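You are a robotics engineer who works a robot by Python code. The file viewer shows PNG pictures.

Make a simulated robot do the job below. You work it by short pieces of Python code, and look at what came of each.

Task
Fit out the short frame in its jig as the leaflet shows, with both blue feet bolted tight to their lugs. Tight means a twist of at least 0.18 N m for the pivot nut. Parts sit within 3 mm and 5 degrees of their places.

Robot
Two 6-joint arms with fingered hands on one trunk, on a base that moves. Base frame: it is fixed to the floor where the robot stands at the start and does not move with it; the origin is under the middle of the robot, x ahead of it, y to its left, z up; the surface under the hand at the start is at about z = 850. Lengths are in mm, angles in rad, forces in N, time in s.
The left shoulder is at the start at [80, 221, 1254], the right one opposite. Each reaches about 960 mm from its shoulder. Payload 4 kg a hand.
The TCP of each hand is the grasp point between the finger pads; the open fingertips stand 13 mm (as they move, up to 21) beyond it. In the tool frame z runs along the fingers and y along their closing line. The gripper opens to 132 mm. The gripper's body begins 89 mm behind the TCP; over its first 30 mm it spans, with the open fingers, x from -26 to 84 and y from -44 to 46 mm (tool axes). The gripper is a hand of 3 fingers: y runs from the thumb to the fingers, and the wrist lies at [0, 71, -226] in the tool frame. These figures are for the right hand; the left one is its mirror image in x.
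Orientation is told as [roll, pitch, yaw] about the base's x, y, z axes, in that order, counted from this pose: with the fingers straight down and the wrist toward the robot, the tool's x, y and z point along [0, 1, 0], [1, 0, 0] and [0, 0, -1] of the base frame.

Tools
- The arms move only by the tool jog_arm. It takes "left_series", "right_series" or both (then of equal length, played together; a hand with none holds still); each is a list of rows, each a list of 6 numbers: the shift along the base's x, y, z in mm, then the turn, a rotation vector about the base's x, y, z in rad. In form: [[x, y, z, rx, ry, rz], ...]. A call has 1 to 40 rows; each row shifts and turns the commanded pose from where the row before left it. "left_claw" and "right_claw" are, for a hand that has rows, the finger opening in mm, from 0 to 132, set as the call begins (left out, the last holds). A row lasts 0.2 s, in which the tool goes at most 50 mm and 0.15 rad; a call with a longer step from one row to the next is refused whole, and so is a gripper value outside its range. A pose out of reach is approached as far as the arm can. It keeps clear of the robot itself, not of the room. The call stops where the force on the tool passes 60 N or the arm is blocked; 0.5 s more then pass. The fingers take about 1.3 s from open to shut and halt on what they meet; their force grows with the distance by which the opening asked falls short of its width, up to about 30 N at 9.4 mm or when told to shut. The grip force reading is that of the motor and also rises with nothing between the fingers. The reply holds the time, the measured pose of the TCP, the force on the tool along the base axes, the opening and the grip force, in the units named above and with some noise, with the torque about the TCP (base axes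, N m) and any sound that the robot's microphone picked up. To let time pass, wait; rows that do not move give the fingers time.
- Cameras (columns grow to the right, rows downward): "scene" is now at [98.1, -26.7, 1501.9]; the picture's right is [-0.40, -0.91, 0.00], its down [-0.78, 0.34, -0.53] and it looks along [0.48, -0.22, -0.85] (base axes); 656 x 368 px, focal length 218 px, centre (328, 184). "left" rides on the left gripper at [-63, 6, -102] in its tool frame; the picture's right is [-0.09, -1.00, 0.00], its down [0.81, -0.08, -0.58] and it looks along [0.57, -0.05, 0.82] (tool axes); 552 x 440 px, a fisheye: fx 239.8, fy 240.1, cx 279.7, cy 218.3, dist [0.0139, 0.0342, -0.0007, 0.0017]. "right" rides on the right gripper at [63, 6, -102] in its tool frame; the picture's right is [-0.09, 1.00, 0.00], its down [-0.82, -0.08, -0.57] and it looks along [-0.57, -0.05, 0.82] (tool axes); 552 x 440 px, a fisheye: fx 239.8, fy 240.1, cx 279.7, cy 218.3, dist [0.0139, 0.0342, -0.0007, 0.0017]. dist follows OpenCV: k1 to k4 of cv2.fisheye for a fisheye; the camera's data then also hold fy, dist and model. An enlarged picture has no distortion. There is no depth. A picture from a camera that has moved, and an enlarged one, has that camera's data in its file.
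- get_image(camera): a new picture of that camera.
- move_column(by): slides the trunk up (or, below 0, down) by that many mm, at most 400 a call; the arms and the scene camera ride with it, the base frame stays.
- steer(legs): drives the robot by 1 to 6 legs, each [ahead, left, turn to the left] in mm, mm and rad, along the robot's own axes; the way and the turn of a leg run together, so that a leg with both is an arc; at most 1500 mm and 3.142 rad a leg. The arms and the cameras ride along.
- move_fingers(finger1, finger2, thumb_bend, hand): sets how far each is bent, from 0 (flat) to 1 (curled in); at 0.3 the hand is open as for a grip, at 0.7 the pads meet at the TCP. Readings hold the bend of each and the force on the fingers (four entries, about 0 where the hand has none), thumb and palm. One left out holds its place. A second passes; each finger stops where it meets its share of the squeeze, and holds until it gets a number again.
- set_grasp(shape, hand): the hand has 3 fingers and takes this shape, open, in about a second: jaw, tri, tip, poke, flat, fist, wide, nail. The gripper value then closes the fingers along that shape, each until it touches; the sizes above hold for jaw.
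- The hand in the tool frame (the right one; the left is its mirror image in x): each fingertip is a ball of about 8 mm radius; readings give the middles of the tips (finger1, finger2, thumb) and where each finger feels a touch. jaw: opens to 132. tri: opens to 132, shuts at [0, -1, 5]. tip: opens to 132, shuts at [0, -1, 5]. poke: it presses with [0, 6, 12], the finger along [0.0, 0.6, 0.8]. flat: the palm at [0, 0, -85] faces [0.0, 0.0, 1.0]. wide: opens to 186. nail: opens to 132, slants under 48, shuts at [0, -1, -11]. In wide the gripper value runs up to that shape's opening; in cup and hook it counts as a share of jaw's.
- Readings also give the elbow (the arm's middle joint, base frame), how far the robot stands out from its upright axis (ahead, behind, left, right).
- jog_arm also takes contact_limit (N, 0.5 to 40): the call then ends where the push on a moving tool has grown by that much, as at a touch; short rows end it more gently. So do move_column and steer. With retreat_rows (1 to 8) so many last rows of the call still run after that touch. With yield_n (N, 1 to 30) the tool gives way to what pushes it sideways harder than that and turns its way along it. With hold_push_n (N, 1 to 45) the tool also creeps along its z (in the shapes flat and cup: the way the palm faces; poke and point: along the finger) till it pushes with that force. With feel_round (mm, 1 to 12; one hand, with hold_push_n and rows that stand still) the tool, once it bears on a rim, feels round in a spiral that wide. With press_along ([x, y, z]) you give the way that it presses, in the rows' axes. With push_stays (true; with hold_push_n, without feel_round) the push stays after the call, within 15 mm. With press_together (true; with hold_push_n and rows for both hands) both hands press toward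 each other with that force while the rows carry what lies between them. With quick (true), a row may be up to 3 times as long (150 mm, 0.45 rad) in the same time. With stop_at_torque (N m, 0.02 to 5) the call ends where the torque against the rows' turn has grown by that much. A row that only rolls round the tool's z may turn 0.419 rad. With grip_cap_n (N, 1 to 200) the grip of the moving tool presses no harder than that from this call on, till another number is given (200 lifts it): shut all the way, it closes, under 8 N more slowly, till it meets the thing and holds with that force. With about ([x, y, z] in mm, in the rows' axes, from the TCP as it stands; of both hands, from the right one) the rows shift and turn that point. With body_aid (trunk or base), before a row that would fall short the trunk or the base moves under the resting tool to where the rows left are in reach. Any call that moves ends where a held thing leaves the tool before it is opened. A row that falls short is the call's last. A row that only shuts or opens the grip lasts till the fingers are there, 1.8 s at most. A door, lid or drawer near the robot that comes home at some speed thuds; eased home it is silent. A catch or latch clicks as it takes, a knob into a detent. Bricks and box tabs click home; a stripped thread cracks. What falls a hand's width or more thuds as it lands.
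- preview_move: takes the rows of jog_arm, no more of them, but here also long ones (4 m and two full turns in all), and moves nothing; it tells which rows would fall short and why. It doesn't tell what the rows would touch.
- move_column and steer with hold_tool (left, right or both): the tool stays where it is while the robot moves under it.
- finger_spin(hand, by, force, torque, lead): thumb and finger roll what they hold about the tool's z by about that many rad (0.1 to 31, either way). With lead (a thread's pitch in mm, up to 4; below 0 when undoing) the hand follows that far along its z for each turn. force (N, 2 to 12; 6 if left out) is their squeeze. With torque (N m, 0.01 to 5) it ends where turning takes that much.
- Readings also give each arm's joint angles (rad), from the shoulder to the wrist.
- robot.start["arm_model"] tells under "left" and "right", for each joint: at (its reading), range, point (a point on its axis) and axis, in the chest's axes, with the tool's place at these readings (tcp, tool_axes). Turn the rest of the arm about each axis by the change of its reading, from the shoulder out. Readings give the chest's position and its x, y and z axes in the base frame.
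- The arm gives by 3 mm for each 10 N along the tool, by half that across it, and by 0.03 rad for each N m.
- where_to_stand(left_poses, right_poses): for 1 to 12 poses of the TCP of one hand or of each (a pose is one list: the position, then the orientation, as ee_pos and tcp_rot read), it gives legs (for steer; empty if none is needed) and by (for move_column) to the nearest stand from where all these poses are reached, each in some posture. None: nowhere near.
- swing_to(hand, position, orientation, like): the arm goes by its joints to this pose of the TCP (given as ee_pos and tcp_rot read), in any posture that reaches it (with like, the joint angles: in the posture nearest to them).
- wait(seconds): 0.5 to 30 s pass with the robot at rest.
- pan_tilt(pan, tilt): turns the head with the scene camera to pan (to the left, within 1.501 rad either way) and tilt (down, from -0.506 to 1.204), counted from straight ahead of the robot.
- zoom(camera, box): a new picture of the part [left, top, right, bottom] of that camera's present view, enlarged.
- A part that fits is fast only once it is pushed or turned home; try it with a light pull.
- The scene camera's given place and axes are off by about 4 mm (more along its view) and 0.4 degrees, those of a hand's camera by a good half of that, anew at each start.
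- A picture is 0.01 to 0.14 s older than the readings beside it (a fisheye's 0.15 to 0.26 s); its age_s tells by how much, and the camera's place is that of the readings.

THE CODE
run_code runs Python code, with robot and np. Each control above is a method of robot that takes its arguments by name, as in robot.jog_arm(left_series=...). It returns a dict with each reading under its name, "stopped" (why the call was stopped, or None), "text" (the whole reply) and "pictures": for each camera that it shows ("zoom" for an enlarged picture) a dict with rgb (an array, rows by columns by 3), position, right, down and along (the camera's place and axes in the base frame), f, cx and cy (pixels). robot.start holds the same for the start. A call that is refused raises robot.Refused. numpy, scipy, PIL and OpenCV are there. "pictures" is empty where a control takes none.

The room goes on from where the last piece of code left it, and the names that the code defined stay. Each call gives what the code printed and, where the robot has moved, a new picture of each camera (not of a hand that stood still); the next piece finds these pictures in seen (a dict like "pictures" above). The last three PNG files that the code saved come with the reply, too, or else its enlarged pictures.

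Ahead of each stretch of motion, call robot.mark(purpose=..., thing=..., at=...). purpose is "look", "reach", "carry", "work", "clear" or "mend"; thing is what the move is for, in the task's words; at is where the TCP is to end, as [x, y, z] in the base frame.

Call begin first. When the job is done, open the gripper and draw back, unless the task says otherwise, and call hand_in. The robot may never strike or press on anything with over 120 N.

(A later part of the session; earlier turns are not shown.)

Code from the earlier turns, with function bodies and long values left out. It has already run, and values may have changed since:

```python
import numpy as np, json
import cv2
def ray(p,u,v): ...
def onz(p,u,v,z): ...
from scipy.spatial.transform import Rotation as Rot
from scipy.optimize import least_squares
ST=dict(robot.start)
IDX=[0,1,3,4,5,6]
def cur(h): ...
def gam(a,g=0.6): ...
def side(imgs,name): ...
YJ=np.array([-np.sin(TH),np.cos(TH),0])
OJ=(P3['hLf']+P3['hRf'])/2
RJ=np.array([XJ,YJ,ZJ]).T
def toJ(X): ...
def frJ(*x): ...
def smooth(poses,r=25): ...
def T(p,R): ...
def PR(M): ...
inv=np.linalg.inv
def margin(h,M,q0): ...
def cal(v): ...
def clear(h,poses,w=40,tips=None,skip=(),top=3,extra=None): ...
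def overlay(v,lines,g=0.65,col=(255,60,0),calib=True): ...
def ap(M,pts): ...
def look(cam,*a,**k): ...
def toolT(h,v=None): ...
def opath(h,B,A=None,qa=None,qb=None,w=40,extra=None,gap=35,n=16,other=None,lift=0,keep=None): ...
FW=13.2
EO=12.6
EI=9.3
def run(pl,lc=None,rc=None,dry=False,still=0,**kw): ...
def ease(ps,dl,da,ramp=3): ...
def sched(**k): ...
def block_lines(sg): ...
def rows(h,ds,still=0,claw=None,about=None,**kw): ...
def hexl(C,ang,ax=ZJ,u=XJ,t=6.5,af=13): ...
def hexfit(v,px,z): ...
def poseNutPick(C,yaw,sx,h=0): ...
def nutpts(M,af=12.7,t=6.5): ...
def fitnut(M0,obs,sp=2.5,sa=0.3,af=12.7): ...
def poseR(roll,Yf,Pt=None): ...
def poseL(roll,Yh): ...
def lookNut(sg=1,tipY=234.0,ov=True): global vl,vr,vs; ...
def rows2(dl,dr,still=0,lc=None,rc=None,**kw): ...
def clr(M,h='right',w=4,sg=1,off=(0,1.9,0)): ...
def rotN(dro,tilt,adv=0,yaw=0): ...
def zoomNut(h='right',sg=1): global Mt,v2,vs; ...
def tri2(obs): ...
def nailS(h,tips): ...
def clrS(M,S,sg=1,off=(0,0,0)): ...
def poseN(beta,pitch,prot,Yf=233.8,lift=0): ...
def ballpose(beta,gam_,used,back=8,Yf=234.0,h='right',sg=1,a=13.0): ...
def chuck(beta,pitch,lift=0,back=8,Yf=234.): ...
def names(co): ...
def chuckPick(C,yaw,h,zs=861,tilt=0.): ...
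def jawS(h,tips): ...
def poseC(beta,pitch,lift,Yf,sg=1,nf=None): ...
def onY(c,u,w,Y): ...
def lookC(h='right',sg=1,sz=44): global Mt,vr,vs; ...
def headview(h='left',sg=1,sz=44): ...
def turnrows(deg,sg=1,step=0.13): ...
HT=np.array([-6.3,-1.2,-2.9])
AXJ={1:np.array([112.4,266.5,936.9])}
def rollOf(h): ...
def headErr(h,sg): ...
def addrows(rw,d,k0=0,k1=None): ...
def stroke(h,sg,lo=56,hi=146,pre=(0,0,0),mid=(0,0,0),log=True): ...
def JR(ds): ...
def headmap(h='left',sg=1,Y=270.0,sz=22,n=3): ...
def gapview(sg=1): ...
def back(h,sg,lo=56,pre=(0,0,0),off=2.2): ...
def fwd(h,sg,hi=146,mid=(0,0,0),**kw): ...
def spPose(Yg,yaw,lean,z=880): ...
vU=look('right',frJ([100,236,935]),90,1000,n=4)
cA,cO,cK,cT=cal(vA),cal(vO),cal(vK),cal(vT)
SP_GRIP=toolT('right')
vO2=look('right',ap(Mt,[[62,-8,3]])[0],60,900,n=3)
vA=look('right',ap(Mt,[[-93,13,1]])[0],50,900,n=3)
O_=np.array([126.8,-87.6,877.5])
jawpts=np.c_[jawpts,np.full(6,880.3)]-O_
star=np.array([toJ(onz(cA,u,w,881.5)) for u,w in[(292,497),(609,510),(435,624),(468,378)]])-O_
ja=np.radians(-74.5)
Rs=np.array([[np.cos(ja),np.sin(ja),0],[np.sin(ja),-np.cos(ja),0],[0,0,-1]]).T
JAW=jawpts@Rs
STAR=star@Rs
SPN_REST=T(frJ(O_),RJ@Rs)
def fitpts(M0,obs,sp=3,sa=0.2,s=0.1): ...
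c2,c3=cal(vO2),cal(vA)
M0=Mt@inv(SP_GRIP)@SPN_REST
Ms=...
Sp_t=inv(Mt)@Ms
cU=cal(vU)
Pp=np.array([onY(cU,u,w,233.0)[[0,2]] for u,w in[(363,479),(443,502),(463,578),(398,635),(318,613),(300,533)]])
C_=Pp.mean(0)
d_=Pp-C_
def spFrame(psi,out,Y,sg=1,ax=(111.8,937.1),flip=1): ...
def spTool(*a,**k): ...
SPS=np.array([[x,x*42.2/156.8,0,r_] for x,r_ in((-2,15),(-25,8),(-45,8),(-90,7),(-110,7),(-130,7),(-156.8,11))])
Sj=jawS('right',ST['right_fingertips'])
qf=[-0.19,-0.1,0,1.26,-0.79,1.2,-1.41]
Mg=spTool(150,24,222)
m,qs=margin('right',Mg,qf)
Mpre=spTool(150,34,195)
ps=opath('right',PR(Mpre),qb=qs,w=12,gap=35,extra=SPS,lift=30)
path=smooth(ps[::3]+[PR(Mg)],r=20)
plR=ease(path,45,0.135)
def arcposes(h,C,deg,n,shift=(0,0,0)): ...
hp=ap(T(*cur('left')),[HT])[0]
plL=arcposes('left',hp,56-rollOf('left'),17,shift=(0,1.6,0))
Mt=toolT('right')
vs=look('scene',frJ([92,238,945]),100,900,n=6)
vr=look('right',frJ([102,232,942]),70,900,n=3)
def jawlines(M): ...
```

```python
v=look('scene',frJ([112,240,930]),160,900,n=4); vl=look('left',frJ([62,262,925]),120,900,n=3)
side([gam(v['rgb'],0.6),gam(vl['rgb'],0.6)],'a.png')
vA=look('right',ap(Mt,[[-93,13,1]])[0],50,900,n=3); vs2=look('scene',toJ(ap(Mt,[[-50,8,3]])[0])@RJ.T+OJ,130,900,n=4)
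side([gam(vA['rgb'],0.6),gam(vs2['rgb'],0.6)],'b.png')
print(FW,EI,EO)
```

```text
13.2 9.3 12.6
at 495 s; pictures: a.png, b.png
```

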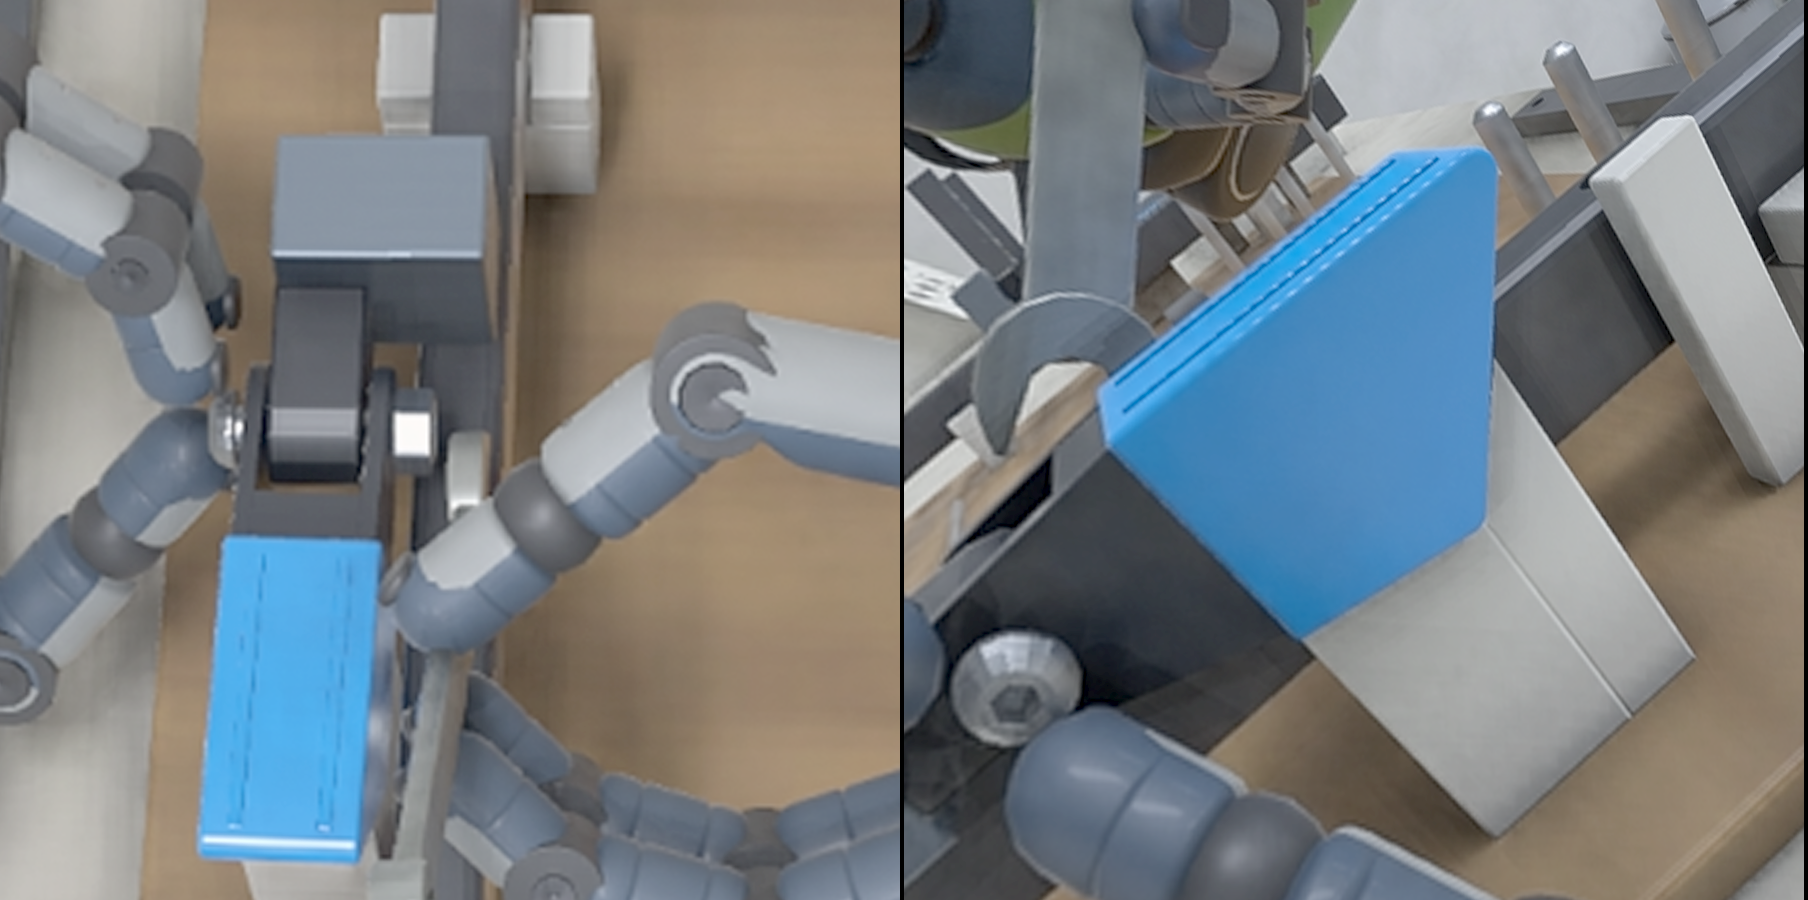

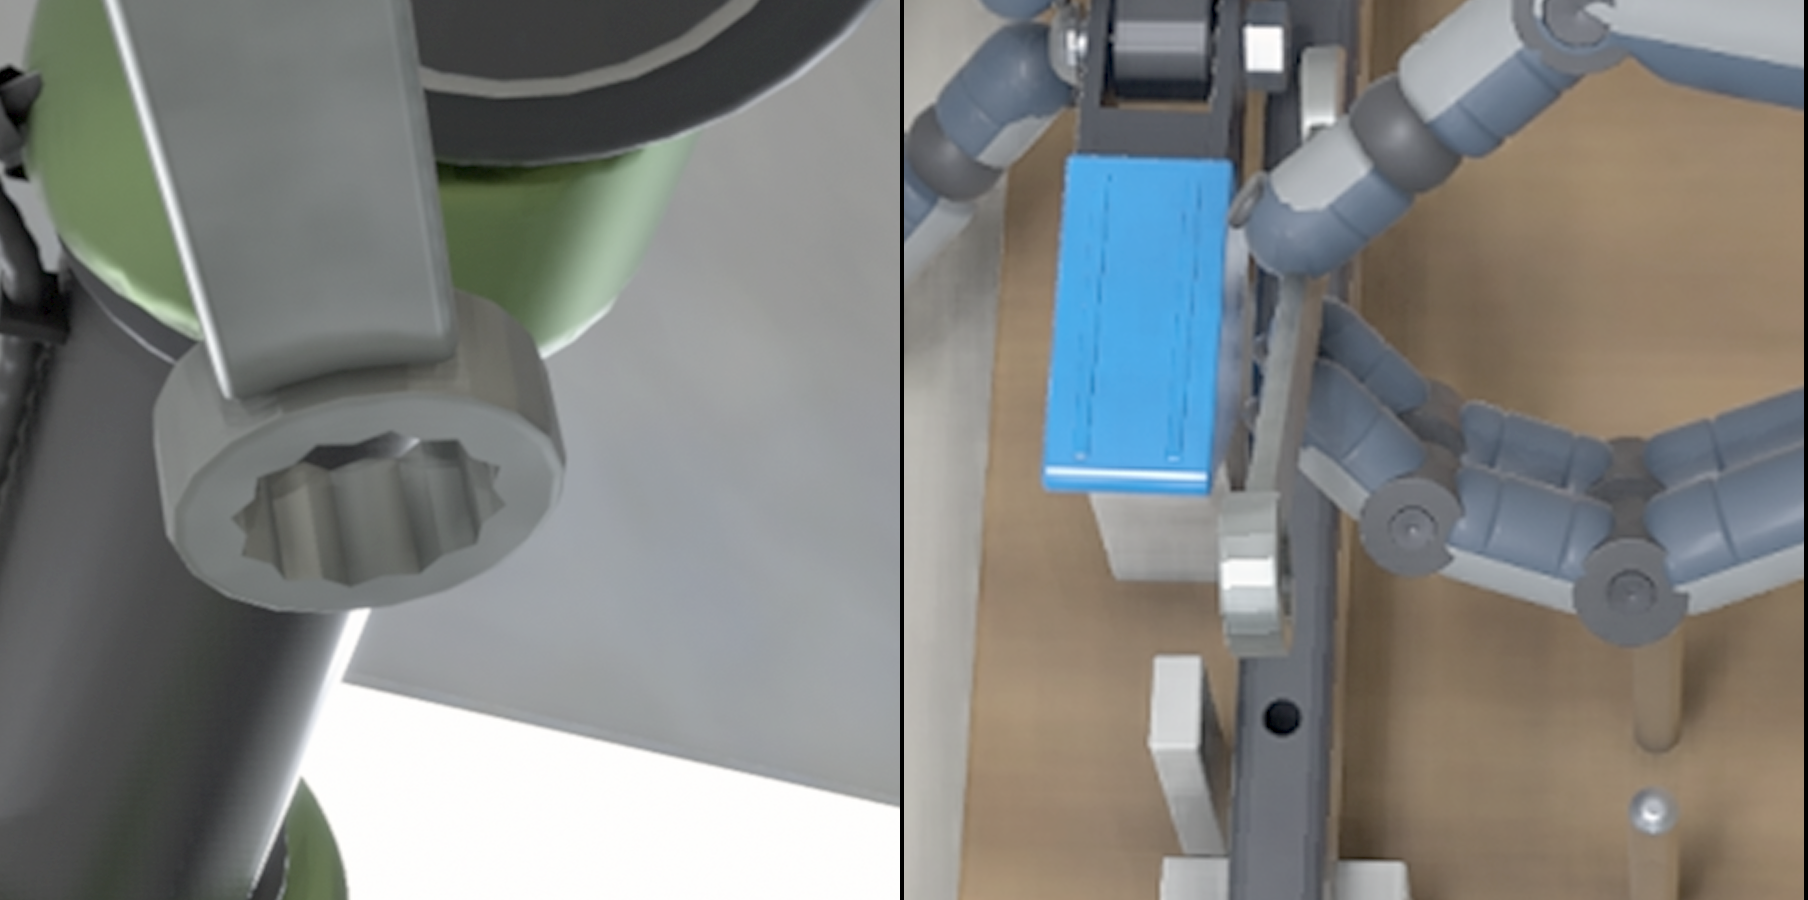

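```python
def nearY(c,px,Pj):
    """Y of the ray where it passes the line (X,z) of Pj"""
    o,d=ray(c,*px); o=toJ(o); d=RJ.T@d; k=((np.array(Pj)-o)[[0,2]]@d[[0,2]])/(d[[0,2]]@d[[0,2]]); return (o+d*k)[1]
cs,cs2,cr,c3=cal(vs),cal(vs2),cal(vr),cal(vA)
Ms=Mt@Sp_t; Pj=toJ(ap(Ms,[[3,-12,0]])[0]); Pr=toJ(ap(Ms,[STAR.mean(0)*[1,1,0]])[0])+[-6,0,9]
print('jaw Y',nearY(cs,(1378-904,380),Pj),Pj.round(1),'ring Y',nearY(cs2,(1249-904,570),Pr),Pr.round(1),'nut faces',nearY(cs,(1266-904,315),[107,0,942]),nearY(cs,(1321-904,315),[107,0,942]),'ear inner',nearY(cs,(1254-904,315),[106,0,945]))
Pp=np.array([onY(cr,u,w,232.6)[[0,2]] for u,w in[(311,235),(404,233),(446,314),(399,393),(308,393),(264,316)]]); Cn_=Pp.mean(0); d_=Pp-Cn_
print('nut',Cn_.round(2),np.linalg.norm(d_,axis=1).round(1),'corner angle',np.degrees(np.angle(np.exp(6j*np.arctan2(d_[:,1],d_[:,0])).sum())/6).round(1))
jp=[(351,499),(453,679),(540,691),(611,650),(628,575),(517,397)]
for Yf in(222.,223,224):
    Q=np.array([onY(cr,u,w,Yf)[[0,2]] for u,w in jp]); print(Yf,Q.round(1).tolist(),np.linalg.norm(Q[1]-Q[4]).round(2))
```

```text
jaw Y 226.07991450328922 [100.1 222.4 958. ] ring Y 223.4273727052284 [ -29.4  222.8 1072.9] nut faces 239.87527985650843 233.76946805436194 ear inner 240.93155562519127
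nut [112.9  937.25] [7.2 7.4 7.  7.1 7.1 7.1] corner angle 28.3
222.0 [[104.5, 950.2], [92.5, 957.6], [87.0, 955.4], [84.1, 950.7], [85.4, 945.7], [97.9, 938.6]] 13.75
223 [[104.7, 950.2], [92.5, 957.6], [86.9, 955.5], [84.0, 950.7], [85.4, 945.7], [97.9, 938.4]] 13.88
224 [[104.8, 950.2], [92.5, 957.6], [86.9, 955.5], [84.0, 950.7], [85.4, 945.6], [98.0, 938.3]] 14.02
at 495 s; pictures: none, as the robot has not moved
```

```python
Ms=fitpts(Ms@T([0,0,3.6],np.eye(3)),[(cr,JAW[i],p_) for i,p_ in enumerate(jp)]+[(c3,STAR[i],p_) for i,p_ in enumerate([(233,518),(506,503),(351,587),(390,432)])],sp=0.25)
print(toJ(Ms[:3,3]).round(2),(RJ.T@Ms[:3,:3]).round(3))
ud=np.array([0.859,0,-0.512])
Sp_t=inv(Mt)@T(frJ([88.95+3.9*0.859,226.1,951.65-3.9*0.512]),spFrame(149.2,0,0)[:3,:3]); print(Sp_t.round(3))
robot.mark(purpose='work',thing='left pivot nut (spanner)',at=frJ([64,230,986]).round(0).tolist())
r=rows('right',[tuple(ud*1+[0,3,0]),tuple(ud*2+[0,4.5,0]),tuple(ud*3+[0,2.5,0])])
r=rows('right',[tuple(ud*4)]*4+[tuple(ud*1.6)],contact_limit=4,still=2)
def lookS(h='right',sg=1):
    global Mt,vs,vr
    Mt=toolT(h); print('jaw',toJ(ap(Mt,[Sp_t[:3,3]])[0]).round(1))
    vs=look('scene',frJ([104,sg*244,942]),70,900,n=6); vr=look(h,frJ([108,sg*233,940]),50,900,n=3)
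    side([gam(vr['rgb'],0.55),gam(vs['rgb'],0.55)],'a.png')
lookS()
```

```text
res [0.02 0.48 0.25 0.5  0.31 1.09 0.03 0.09 0.07 0.08] x [ 0.6  -0.51 -1.46 -0.04 -0.03  0.  ] sd [0.04 0.05 0.21 0.01 0.   0.  ]
[ 92.27 224.52 949.26] [[ 0.87 -0.5  -0.04]
 [ 0.02 -0.04  1.  ]
 [-0.5  -0.87 -0.02]]
[[ 0.94  0.33  0.01 68.28]
 [-0.32  0.94 -0.1  -6.  ]
 [-0.04  0.09  0.99  5.11]
 [ 0.    0.    0.    1.  ]]
t=496.0 stop=None
 right J[47.9, 228.8, 996.2] F(J)[0.4, -0.7, -0.3] T(J)[0.01, 0.03, -0.02] w 11.0 gf 25.8 q [-0.17, -0.16, 1.4, -0.95, 1.15, -1.2]
t=497.4 stop=stopped in row 4 (right hand): the force on the tool changed by as much as was asked; the commanded pose now lies on the row's line, as far along as the tool got
 right J[56.4, 230.7, 991.2] F(J)[-1.2, 0.0, 1.0] T(J)[0.03, 0.03, 0.0] w 10.9 gf 26.3 q [-0.16, -0.14, 1.37, -0.95, 1.16, -1.2]
  >> stopped in row 4 (right hand): the force on the tool changed by as much as was asked; the commanded pose now lies on the row's line, as far along as the tool got
jaw [104.7 236.8 942.6]
at 497 s; pictures: scene, right, a.png
```

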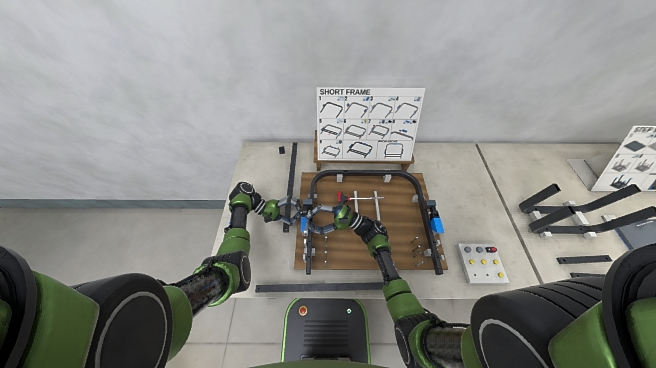

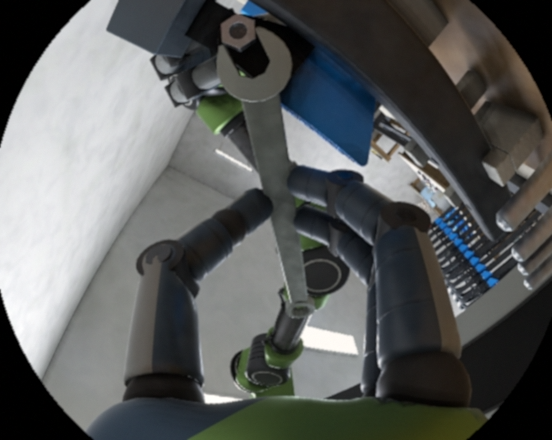

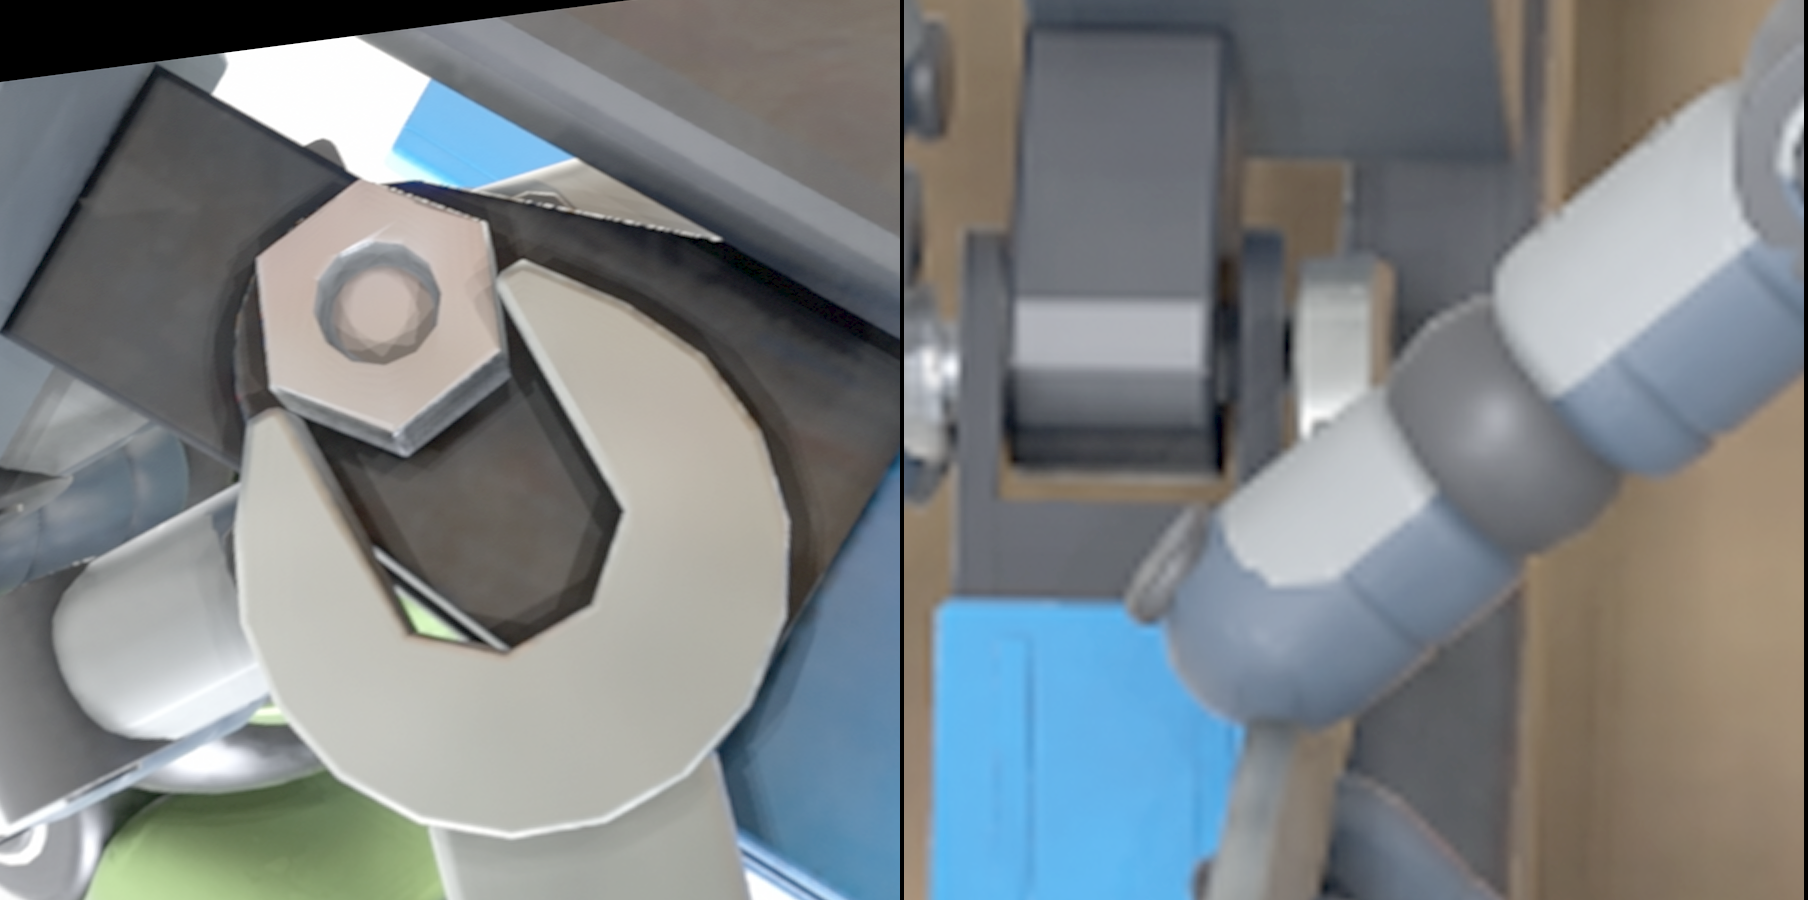

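```python
def nutmap(h='right',sg=1,sz=30,n=2,Y=233.2):
    v_=look(h,frJ([112.3,sg*Y,937]),sz*1.5,900,n=n); c_v=cal(v_); g=np.linspace(-sz/2,sz/2,440)
    U,V=np.meshgrid(112.3+g,937-g); W=(np.c_[U.ravel(),np.full(U.size,sg*Y),V.ravel()])@RJ.T+OJ-c_v['position']
    z=W@c_v['along']; mu=(c_v['cx']+c_v['f']*(W@c_v['right'])/z-0.5).reshape(U.shape); mv=(c_v['cy']+c_v['f']*(W@c_v['down'])/z-0.5).reshape(U.shape)
    return cv2.remap(gam(v_['rgb'],0.55),mu.astype(np.float32),mv.astype(np.float32),cv2.INTER_LINEAR)
robot.mark(purpose='work',thing='left bolt (turn it into the nut)',at=frJ([115,264,944]).round(0).tolist())
hm=[headmap(n=1)];nm=[]
r=fwd('left',1,mid=(0,0.0,1.2),yield_n=1.5); hm.append(headmap(n=1)); nm.append(nutmap())
for k in range(2):
    r=back('left',1,pre=(0.5,0,-1.3),off=1.4); hm.append(headmap(n=1))
    r=fwd('left',1,mid=(0,0.0,1.2),yield_n=1.5); hm.append(headmap(n=1)); nm.append(nutmap())
side([cv2.resize(x,(320,320)) for x in hm],'a.png'); side(nm+[gapview()[:,:600]],'b.png')
```

```text
t 501.6 stop None err [-2.  -1.5 -1.1] end [-1.4 -0.8 -1.6] roll 145 F [ 0.1 -0.2  0.7] T -0.01 fing [6.  0.1 8.5] thumb y -6.7| other F [ 0.6  0.4 -1.2] [13.2 11.1 24. ]
t 508.8 stop None err [-0.9 -2.5 -1. ] end [-0.6 -0.6 -2.1] roll 145 F [ 0.2 -0.5  0.2] T 0.04 fing [6.4 0.  6.2] thumb y -8.2| other F [ 0.2 -0.1  0.2] [13.1 11.3 23.9]
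t 516.3 stop None err [-2.  -0.6 -0.8] end [-0.3 -1.   0.8] roll 146 F [ 0.4  0.1 -1.2] T 0.03 fing [6.5 0.1 5.9] thumb y -8.5| other F [ 0.2  0.3 -0.9] [13.2 11.5 24.1]
at 516 s; pictures: scene, left, a.png, b.png
```

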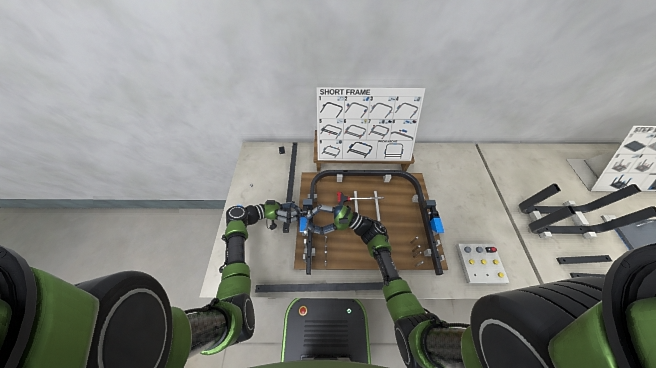

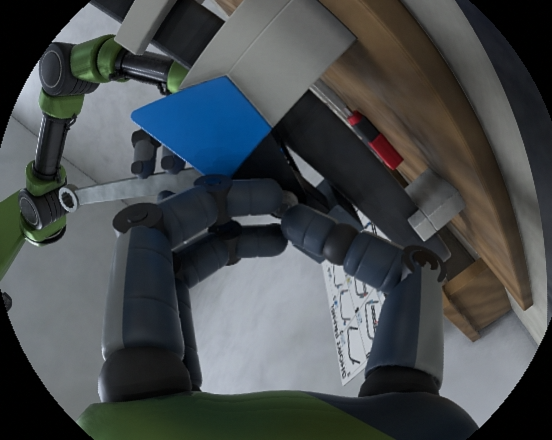

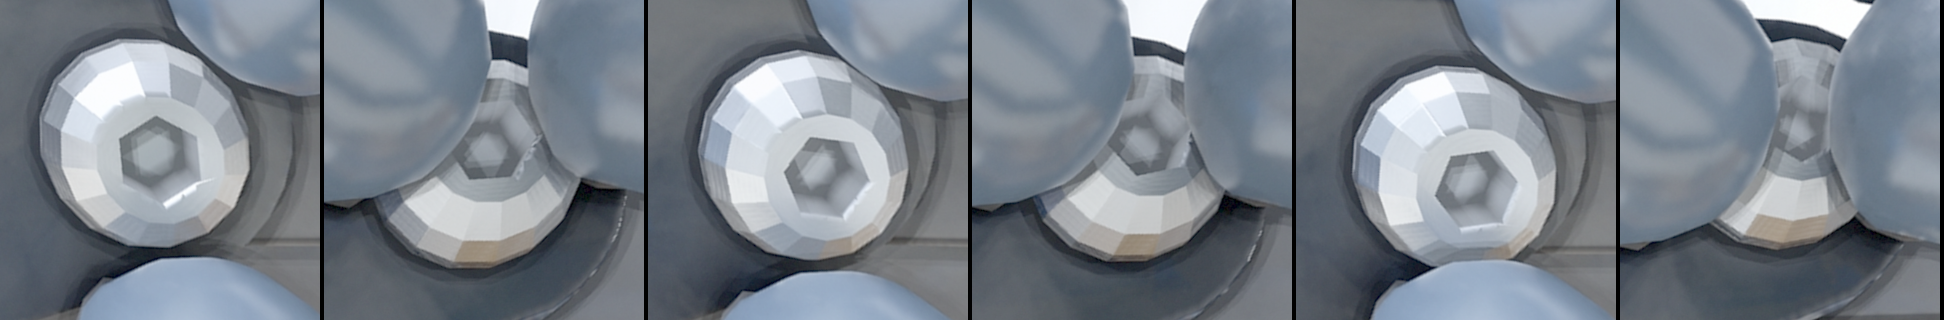

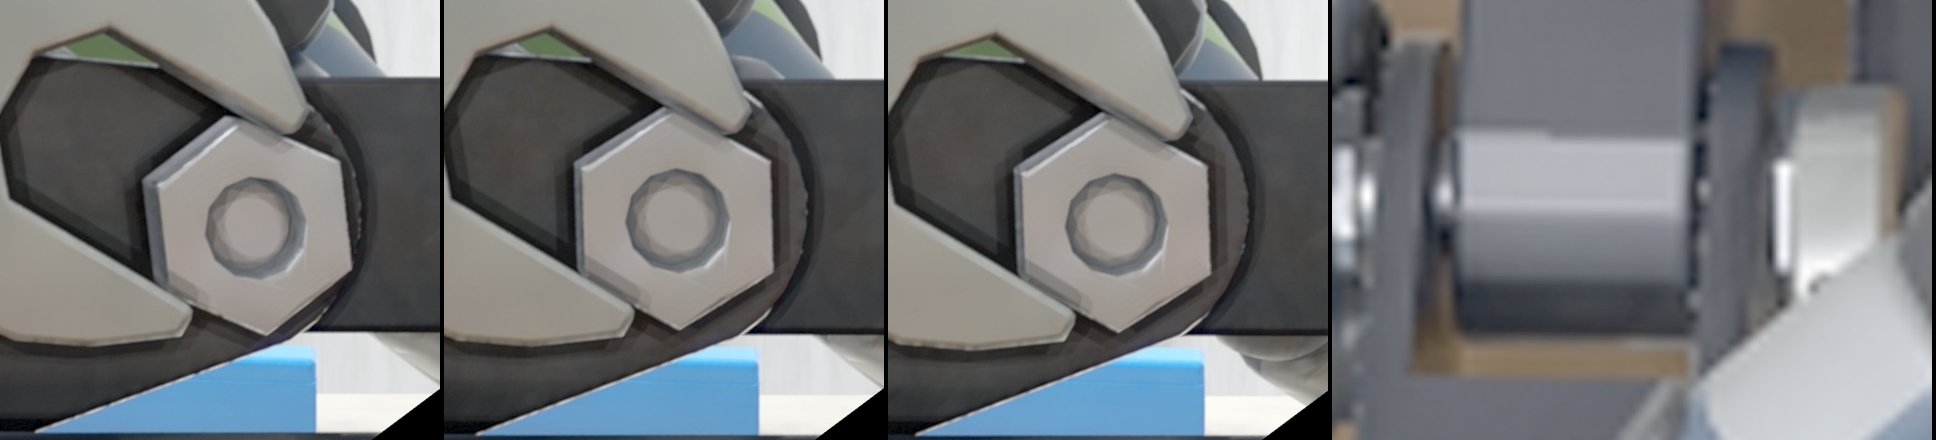

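```python
r=rows('right',[tuple(ud*2.2+[0,0.2,0])]*3,contact_limit=4)
hm=[];nm=[]
for k in range(3):
    r=back('left',1,pre=(0.3,0,-1.3),off=1.4); hm.append(headmap(n=1))
    r=fwd('left',1,mid=(0,0.0,1.2),yield_n=1.5); hm.append(headmap(n=1)); nm.append(nutmap())
side([cv2.resize(x,(320,320)) for x in hm],'a.png'); side(nm+[gapview()[:,:600]],'b.png')
```

```text
t=517.5 stop=None
 right J[60.2, 229.4, 988.5] F(J)[0.9, 1.0, -0.9] T(J)[-0.02, -0.01, -0.02] w 10.9 gf 26.3 q [-0.16, -0.12, 1.34, -0.95, 1.16, -1.21]
t 525.8 stop None err [ 0.7 -3.3  2.1] end [-2.5  0.1 -1.1] roll 146 F [-0.5 -0.3 -0.5] T 0.01 fing [7.  0.1 6.5] thumb y -7.6| other F [ 0.4 -0.5 -0.6] [12.2 12.2 24.4]
t 532.6 stop None err [-1.4 -1.1  1.3] end [ 2.  -0.1 -3.1] roll 147 F [ 3.1 -0.1 -1.7] T -0.06 fing [5.  0.  7.9] thumb y -8.9| other F [-0.2 -0.4 -0.8] [12.9 11.4 24. ]
t 539.9 stop None err [ 3.1 -2.  -1.6] end [-0.2  0.3  1.2] roll 146 F [-2.   0.4 -0.3] T 0.03 fing [5.1 0.  8.5] thumb y -7.8| other F [ 0.1  0.1 -0.9] [12.3 12.1 24.2]
at 540 s; pictures: scene, right, a.png, b.png
```

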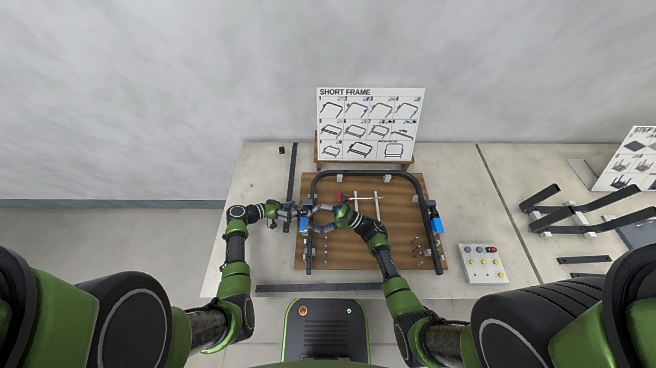

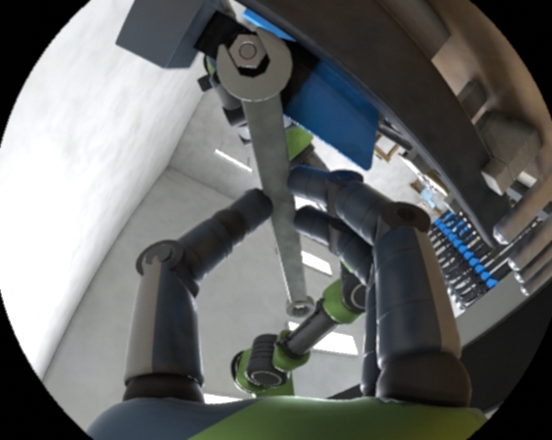

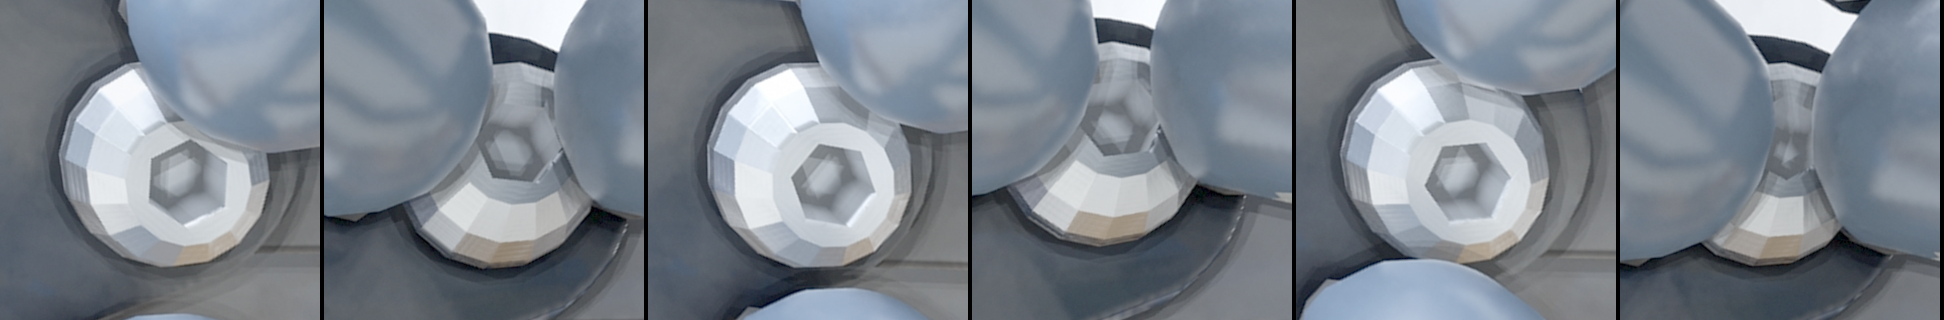

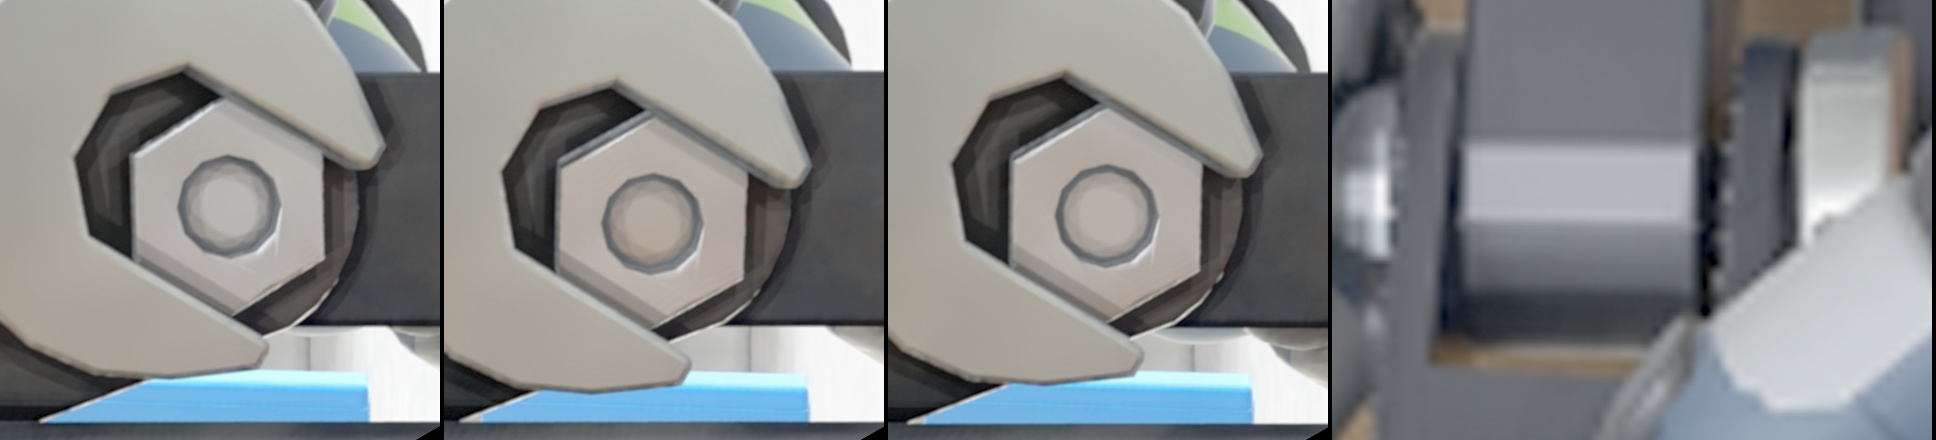

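```python
AXJ[1]=np.array([112.2,267.2,937.2])
r=rows('right',[tuple(ud*2.0+[0,0.3,0])])
hm=[];nm=[]
for k in range(2):
    r=back('left',1,pre=(0.0,0,-1.0),off=1.4); hm.append(headmap(n=1))
    r=fwd('left',1,mid=(0,0.0,0.8),yield_n=1.5); hm.append(headmap(n=1)); nm.append(nutmap())
side(hm,'a.png'); side(nm+[gapview()[:,:600]],'b.png')
```

```text
t=540.6 stop=None
 right J[61.7, 230.5, 986.9] F(J)[-1.0, -0.6, 0.0] T(J)[-0.02, -0.02, -0.03] w 10.5 gf 26.6 q [-0.16, -0.11, 1.33, -0.94, 1.16, -1.22]
t 547.6 stop None err [ 1.7 -2.1  1.6] end [ 1.1  0.2 -2.5] roll 146 F [ 0.3 -1.  -0.3] T 0.04 fing [ 9.1  0.  18.2] thumb y -5.8| other F [0.4 0.1 0.1] [12.7 11.5 23.9]
t 554.5 stop None err [ 0.6 -0.8 -0.9] end [-0.6 -0.7 -0.3] roll 146 F [-0.   0.8 -0.8] T 0.02 fing [5.7 0.  8.5] thumb y -10.3| other F [ 0.6 -1.1 -1.1] [12.  12.5 24.6]
at 555 s; pictures: scene, a.png, b.png
```

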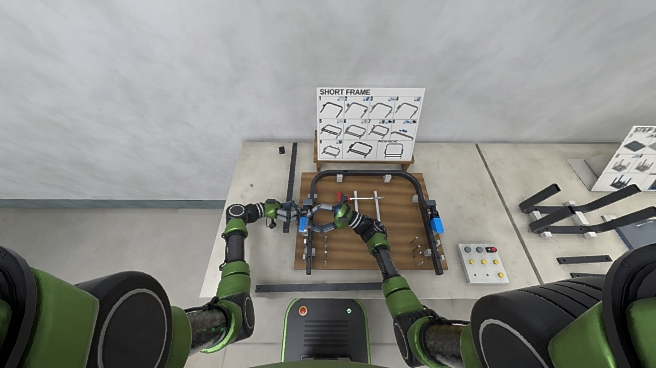

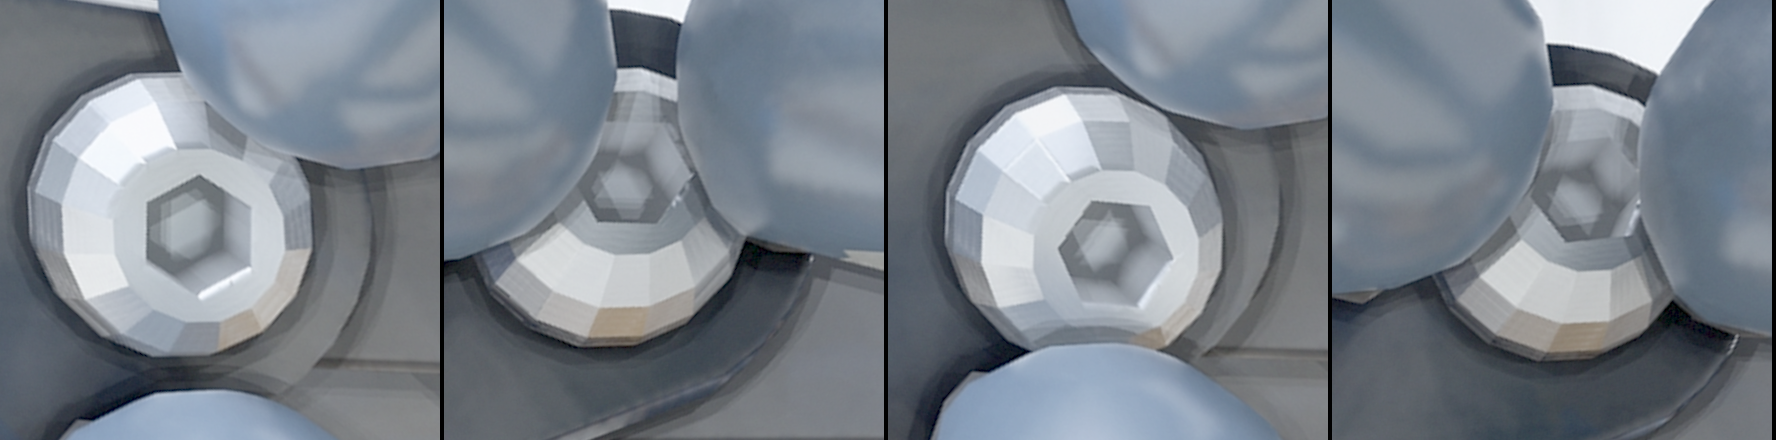

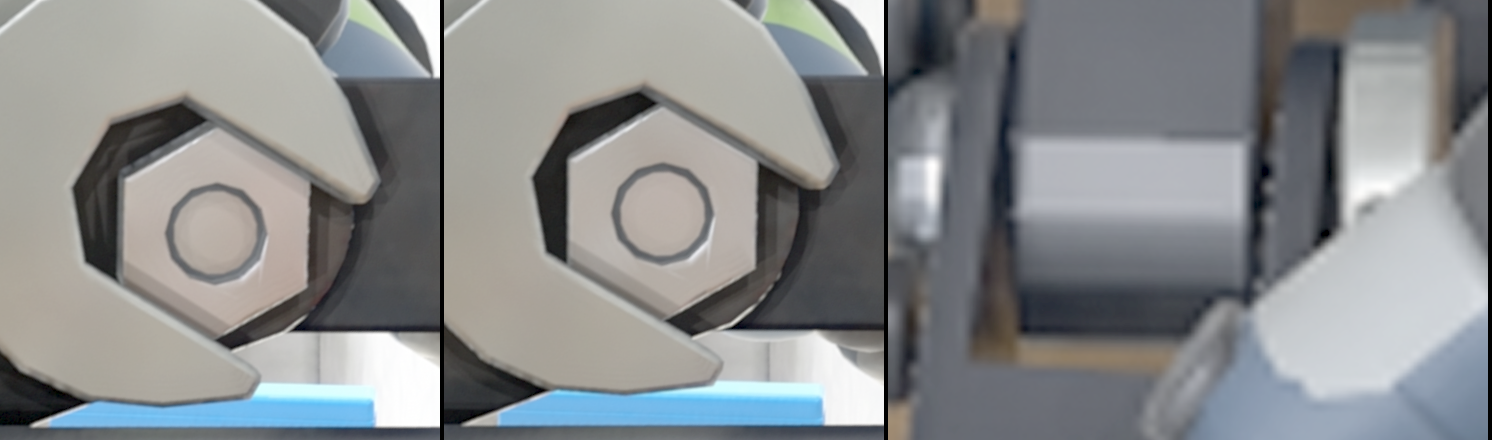

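```python
hm=[];nm=[]
for k in range(2):
    r=back('left',1,pre=(0.0,0,-1.0),off=1.4); hm.append(headmap(n=1))
    r=fwd('left',1,mid=(0,0.0,0.8),yield_n=1.5); hm.append(headmap(n=1)); nm.append(nutmap())
side(hm,'a.png'); side(nm+[gapview()[:,:600]],'b.png')
```

```text
t 560.0 stop stopped in row 6 (left hand): the held thing left the tool; the commanded pose is now the measured one err [-0.7 -2.5  0.5] end [-0.6 -0.9 -0.1] roll 65 F [-0.9  1.7 -0.3] T -0.00 fing [0.1 0.  0.1] thumb y -5.3| other F [-0.2  0.3  0.5] [12.8 11.7 24.4]
t 566.0 stop None err [ 0.1 -1.5  0.2] end [ 2.1 -0.3 -2.2] roll 146 F [ 0.1  0.2 -0.2] T 0.02 fing [0.  0.1 0. ] thumb y -4.0| other F [-0.4 -0.4 -0.5] [12.7 11.7 24.5]
at 566 s; pictures: scene, a.png, b.png
```

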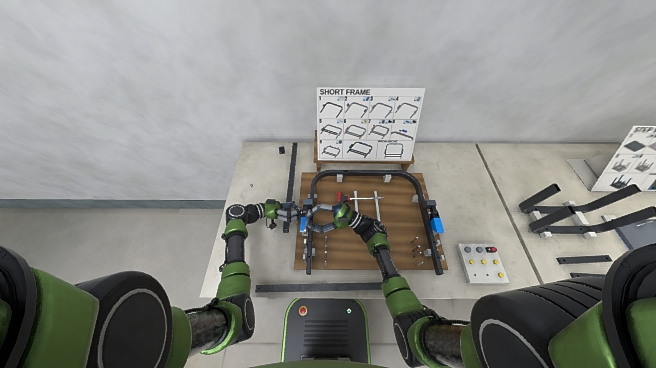

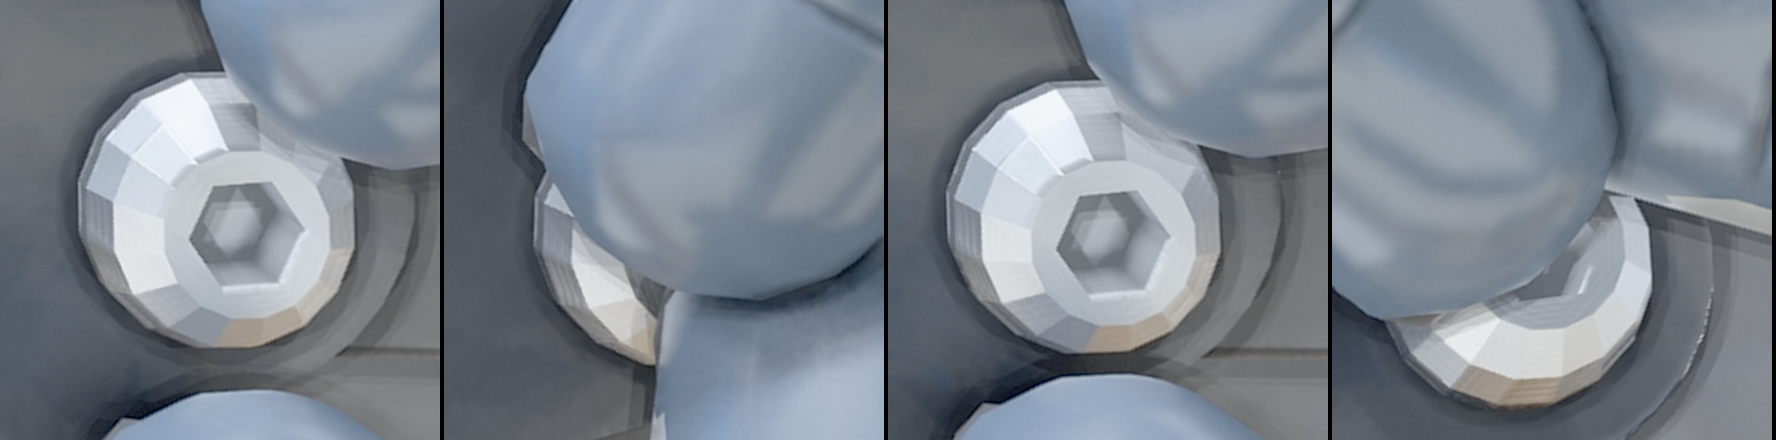

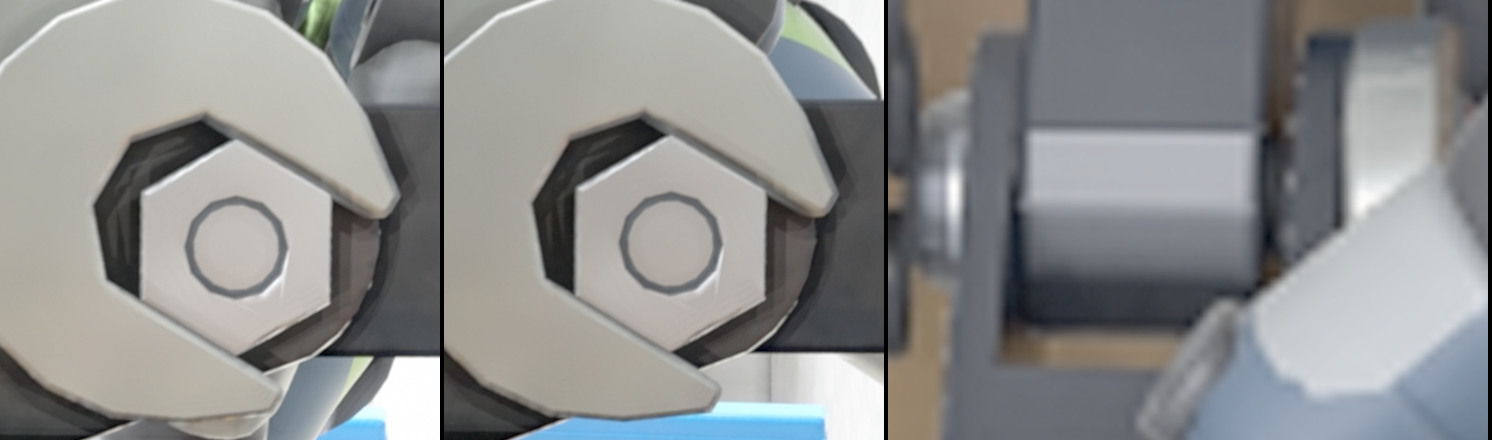

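```python
v=look('scene',frJ([112,240,930]),160,900,n=4); v3=look('scene',frJ([-40,232,915]),160,900,n=4)
side([overlay(v,block_lines(1),g=0.6),gam(v3['rgb'],0.6)],'a.png')
v4=look('scene',frJ([112,-240,930]),160,900,n=4); v5=look('scene',frJ([300,100,915]),220,900,n=4)
side([overlay(v4,block_lines(-1),g=0.6),gam(v5['rgb'],0.6)],'b.png')
print(ST['text'])
```

```text
time_s: 566.0
left_ee_pos: [594.7, 4.3, 945.8]
left_tcp_rot: [1.532, -0.597, 2.982]
left_contact_force: [0.1, 0.2, -0.2]
left_torque: [-0.02, 0.02, -0.01]
left_width: 0.0
left_finger_force: 13.4
left_shape: nail
left_bend: [0.77, 0.77, 0.61]
left_finger forces: [0.0, 0.1, 0.0, 0.0, 0.0, 0.0]
left_fingertips: [[-11.9, 3.4, -11.9], [11.6, 2.5, -13.6], [0.4, -4.0, -15.0]]
left_joint angles: [0.286, -0.028, 0.0, 1.368, 1.229, -1.223, -2.796]
left_elbow: [256.5, 186.8, 1108.3]
right_ee_pos: [541.0, -21.2, 984.9]
right_tcp_rot: [-1.497, 0.698, 3.127]
right_contact_force: [-0.4, -0.3, -0.5]
right_torque: [-0.02, -0.01, -0.01]
right_width: 10.5
right_finger_force: 25.9
right_shape: jaw
right_bend: [0.68, 0.67, 0.67]
right_finger forces: [12.7, 11.7, 0.1, 0.1, 24.5, 0.0]
right_fingertips: [[11.6, 12.4, 3.5], [-12.2, 13.2, 4.1], [-0.3, -12.2, 4.0]]
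right_touch: [[10.7, 7.1, 3.8], [-11.7, 8.1, 3.8], [-0.2, -6.9, 4.2]]
right_joint angles: [-0.164, -0.112, 0.0, 1.333, -0.944, 1.164, -1.218]
right_elbow: [163.6, -253.7, 1106.7]
left joints allow a turn about the tool's z of: [0.175, -1.571]
trunk travel left (down, up): [-737.0, 103.0]
robot x, y, heading: [122.3, -24.1, -0.137]
stands out: [529.0, 290.0, 383.0, 303.0]
chest position: [121.2, -23.2, 1483.1]
chest axes: [[0.9902, -0.1398, -0.0016], [0.1398, 0.9902, -0.0003], [0.0016, 0.0, 1.0]]
head pan, tilt: [0.0, 1.009]
at 566 s; pictures: a.png, b.png
```

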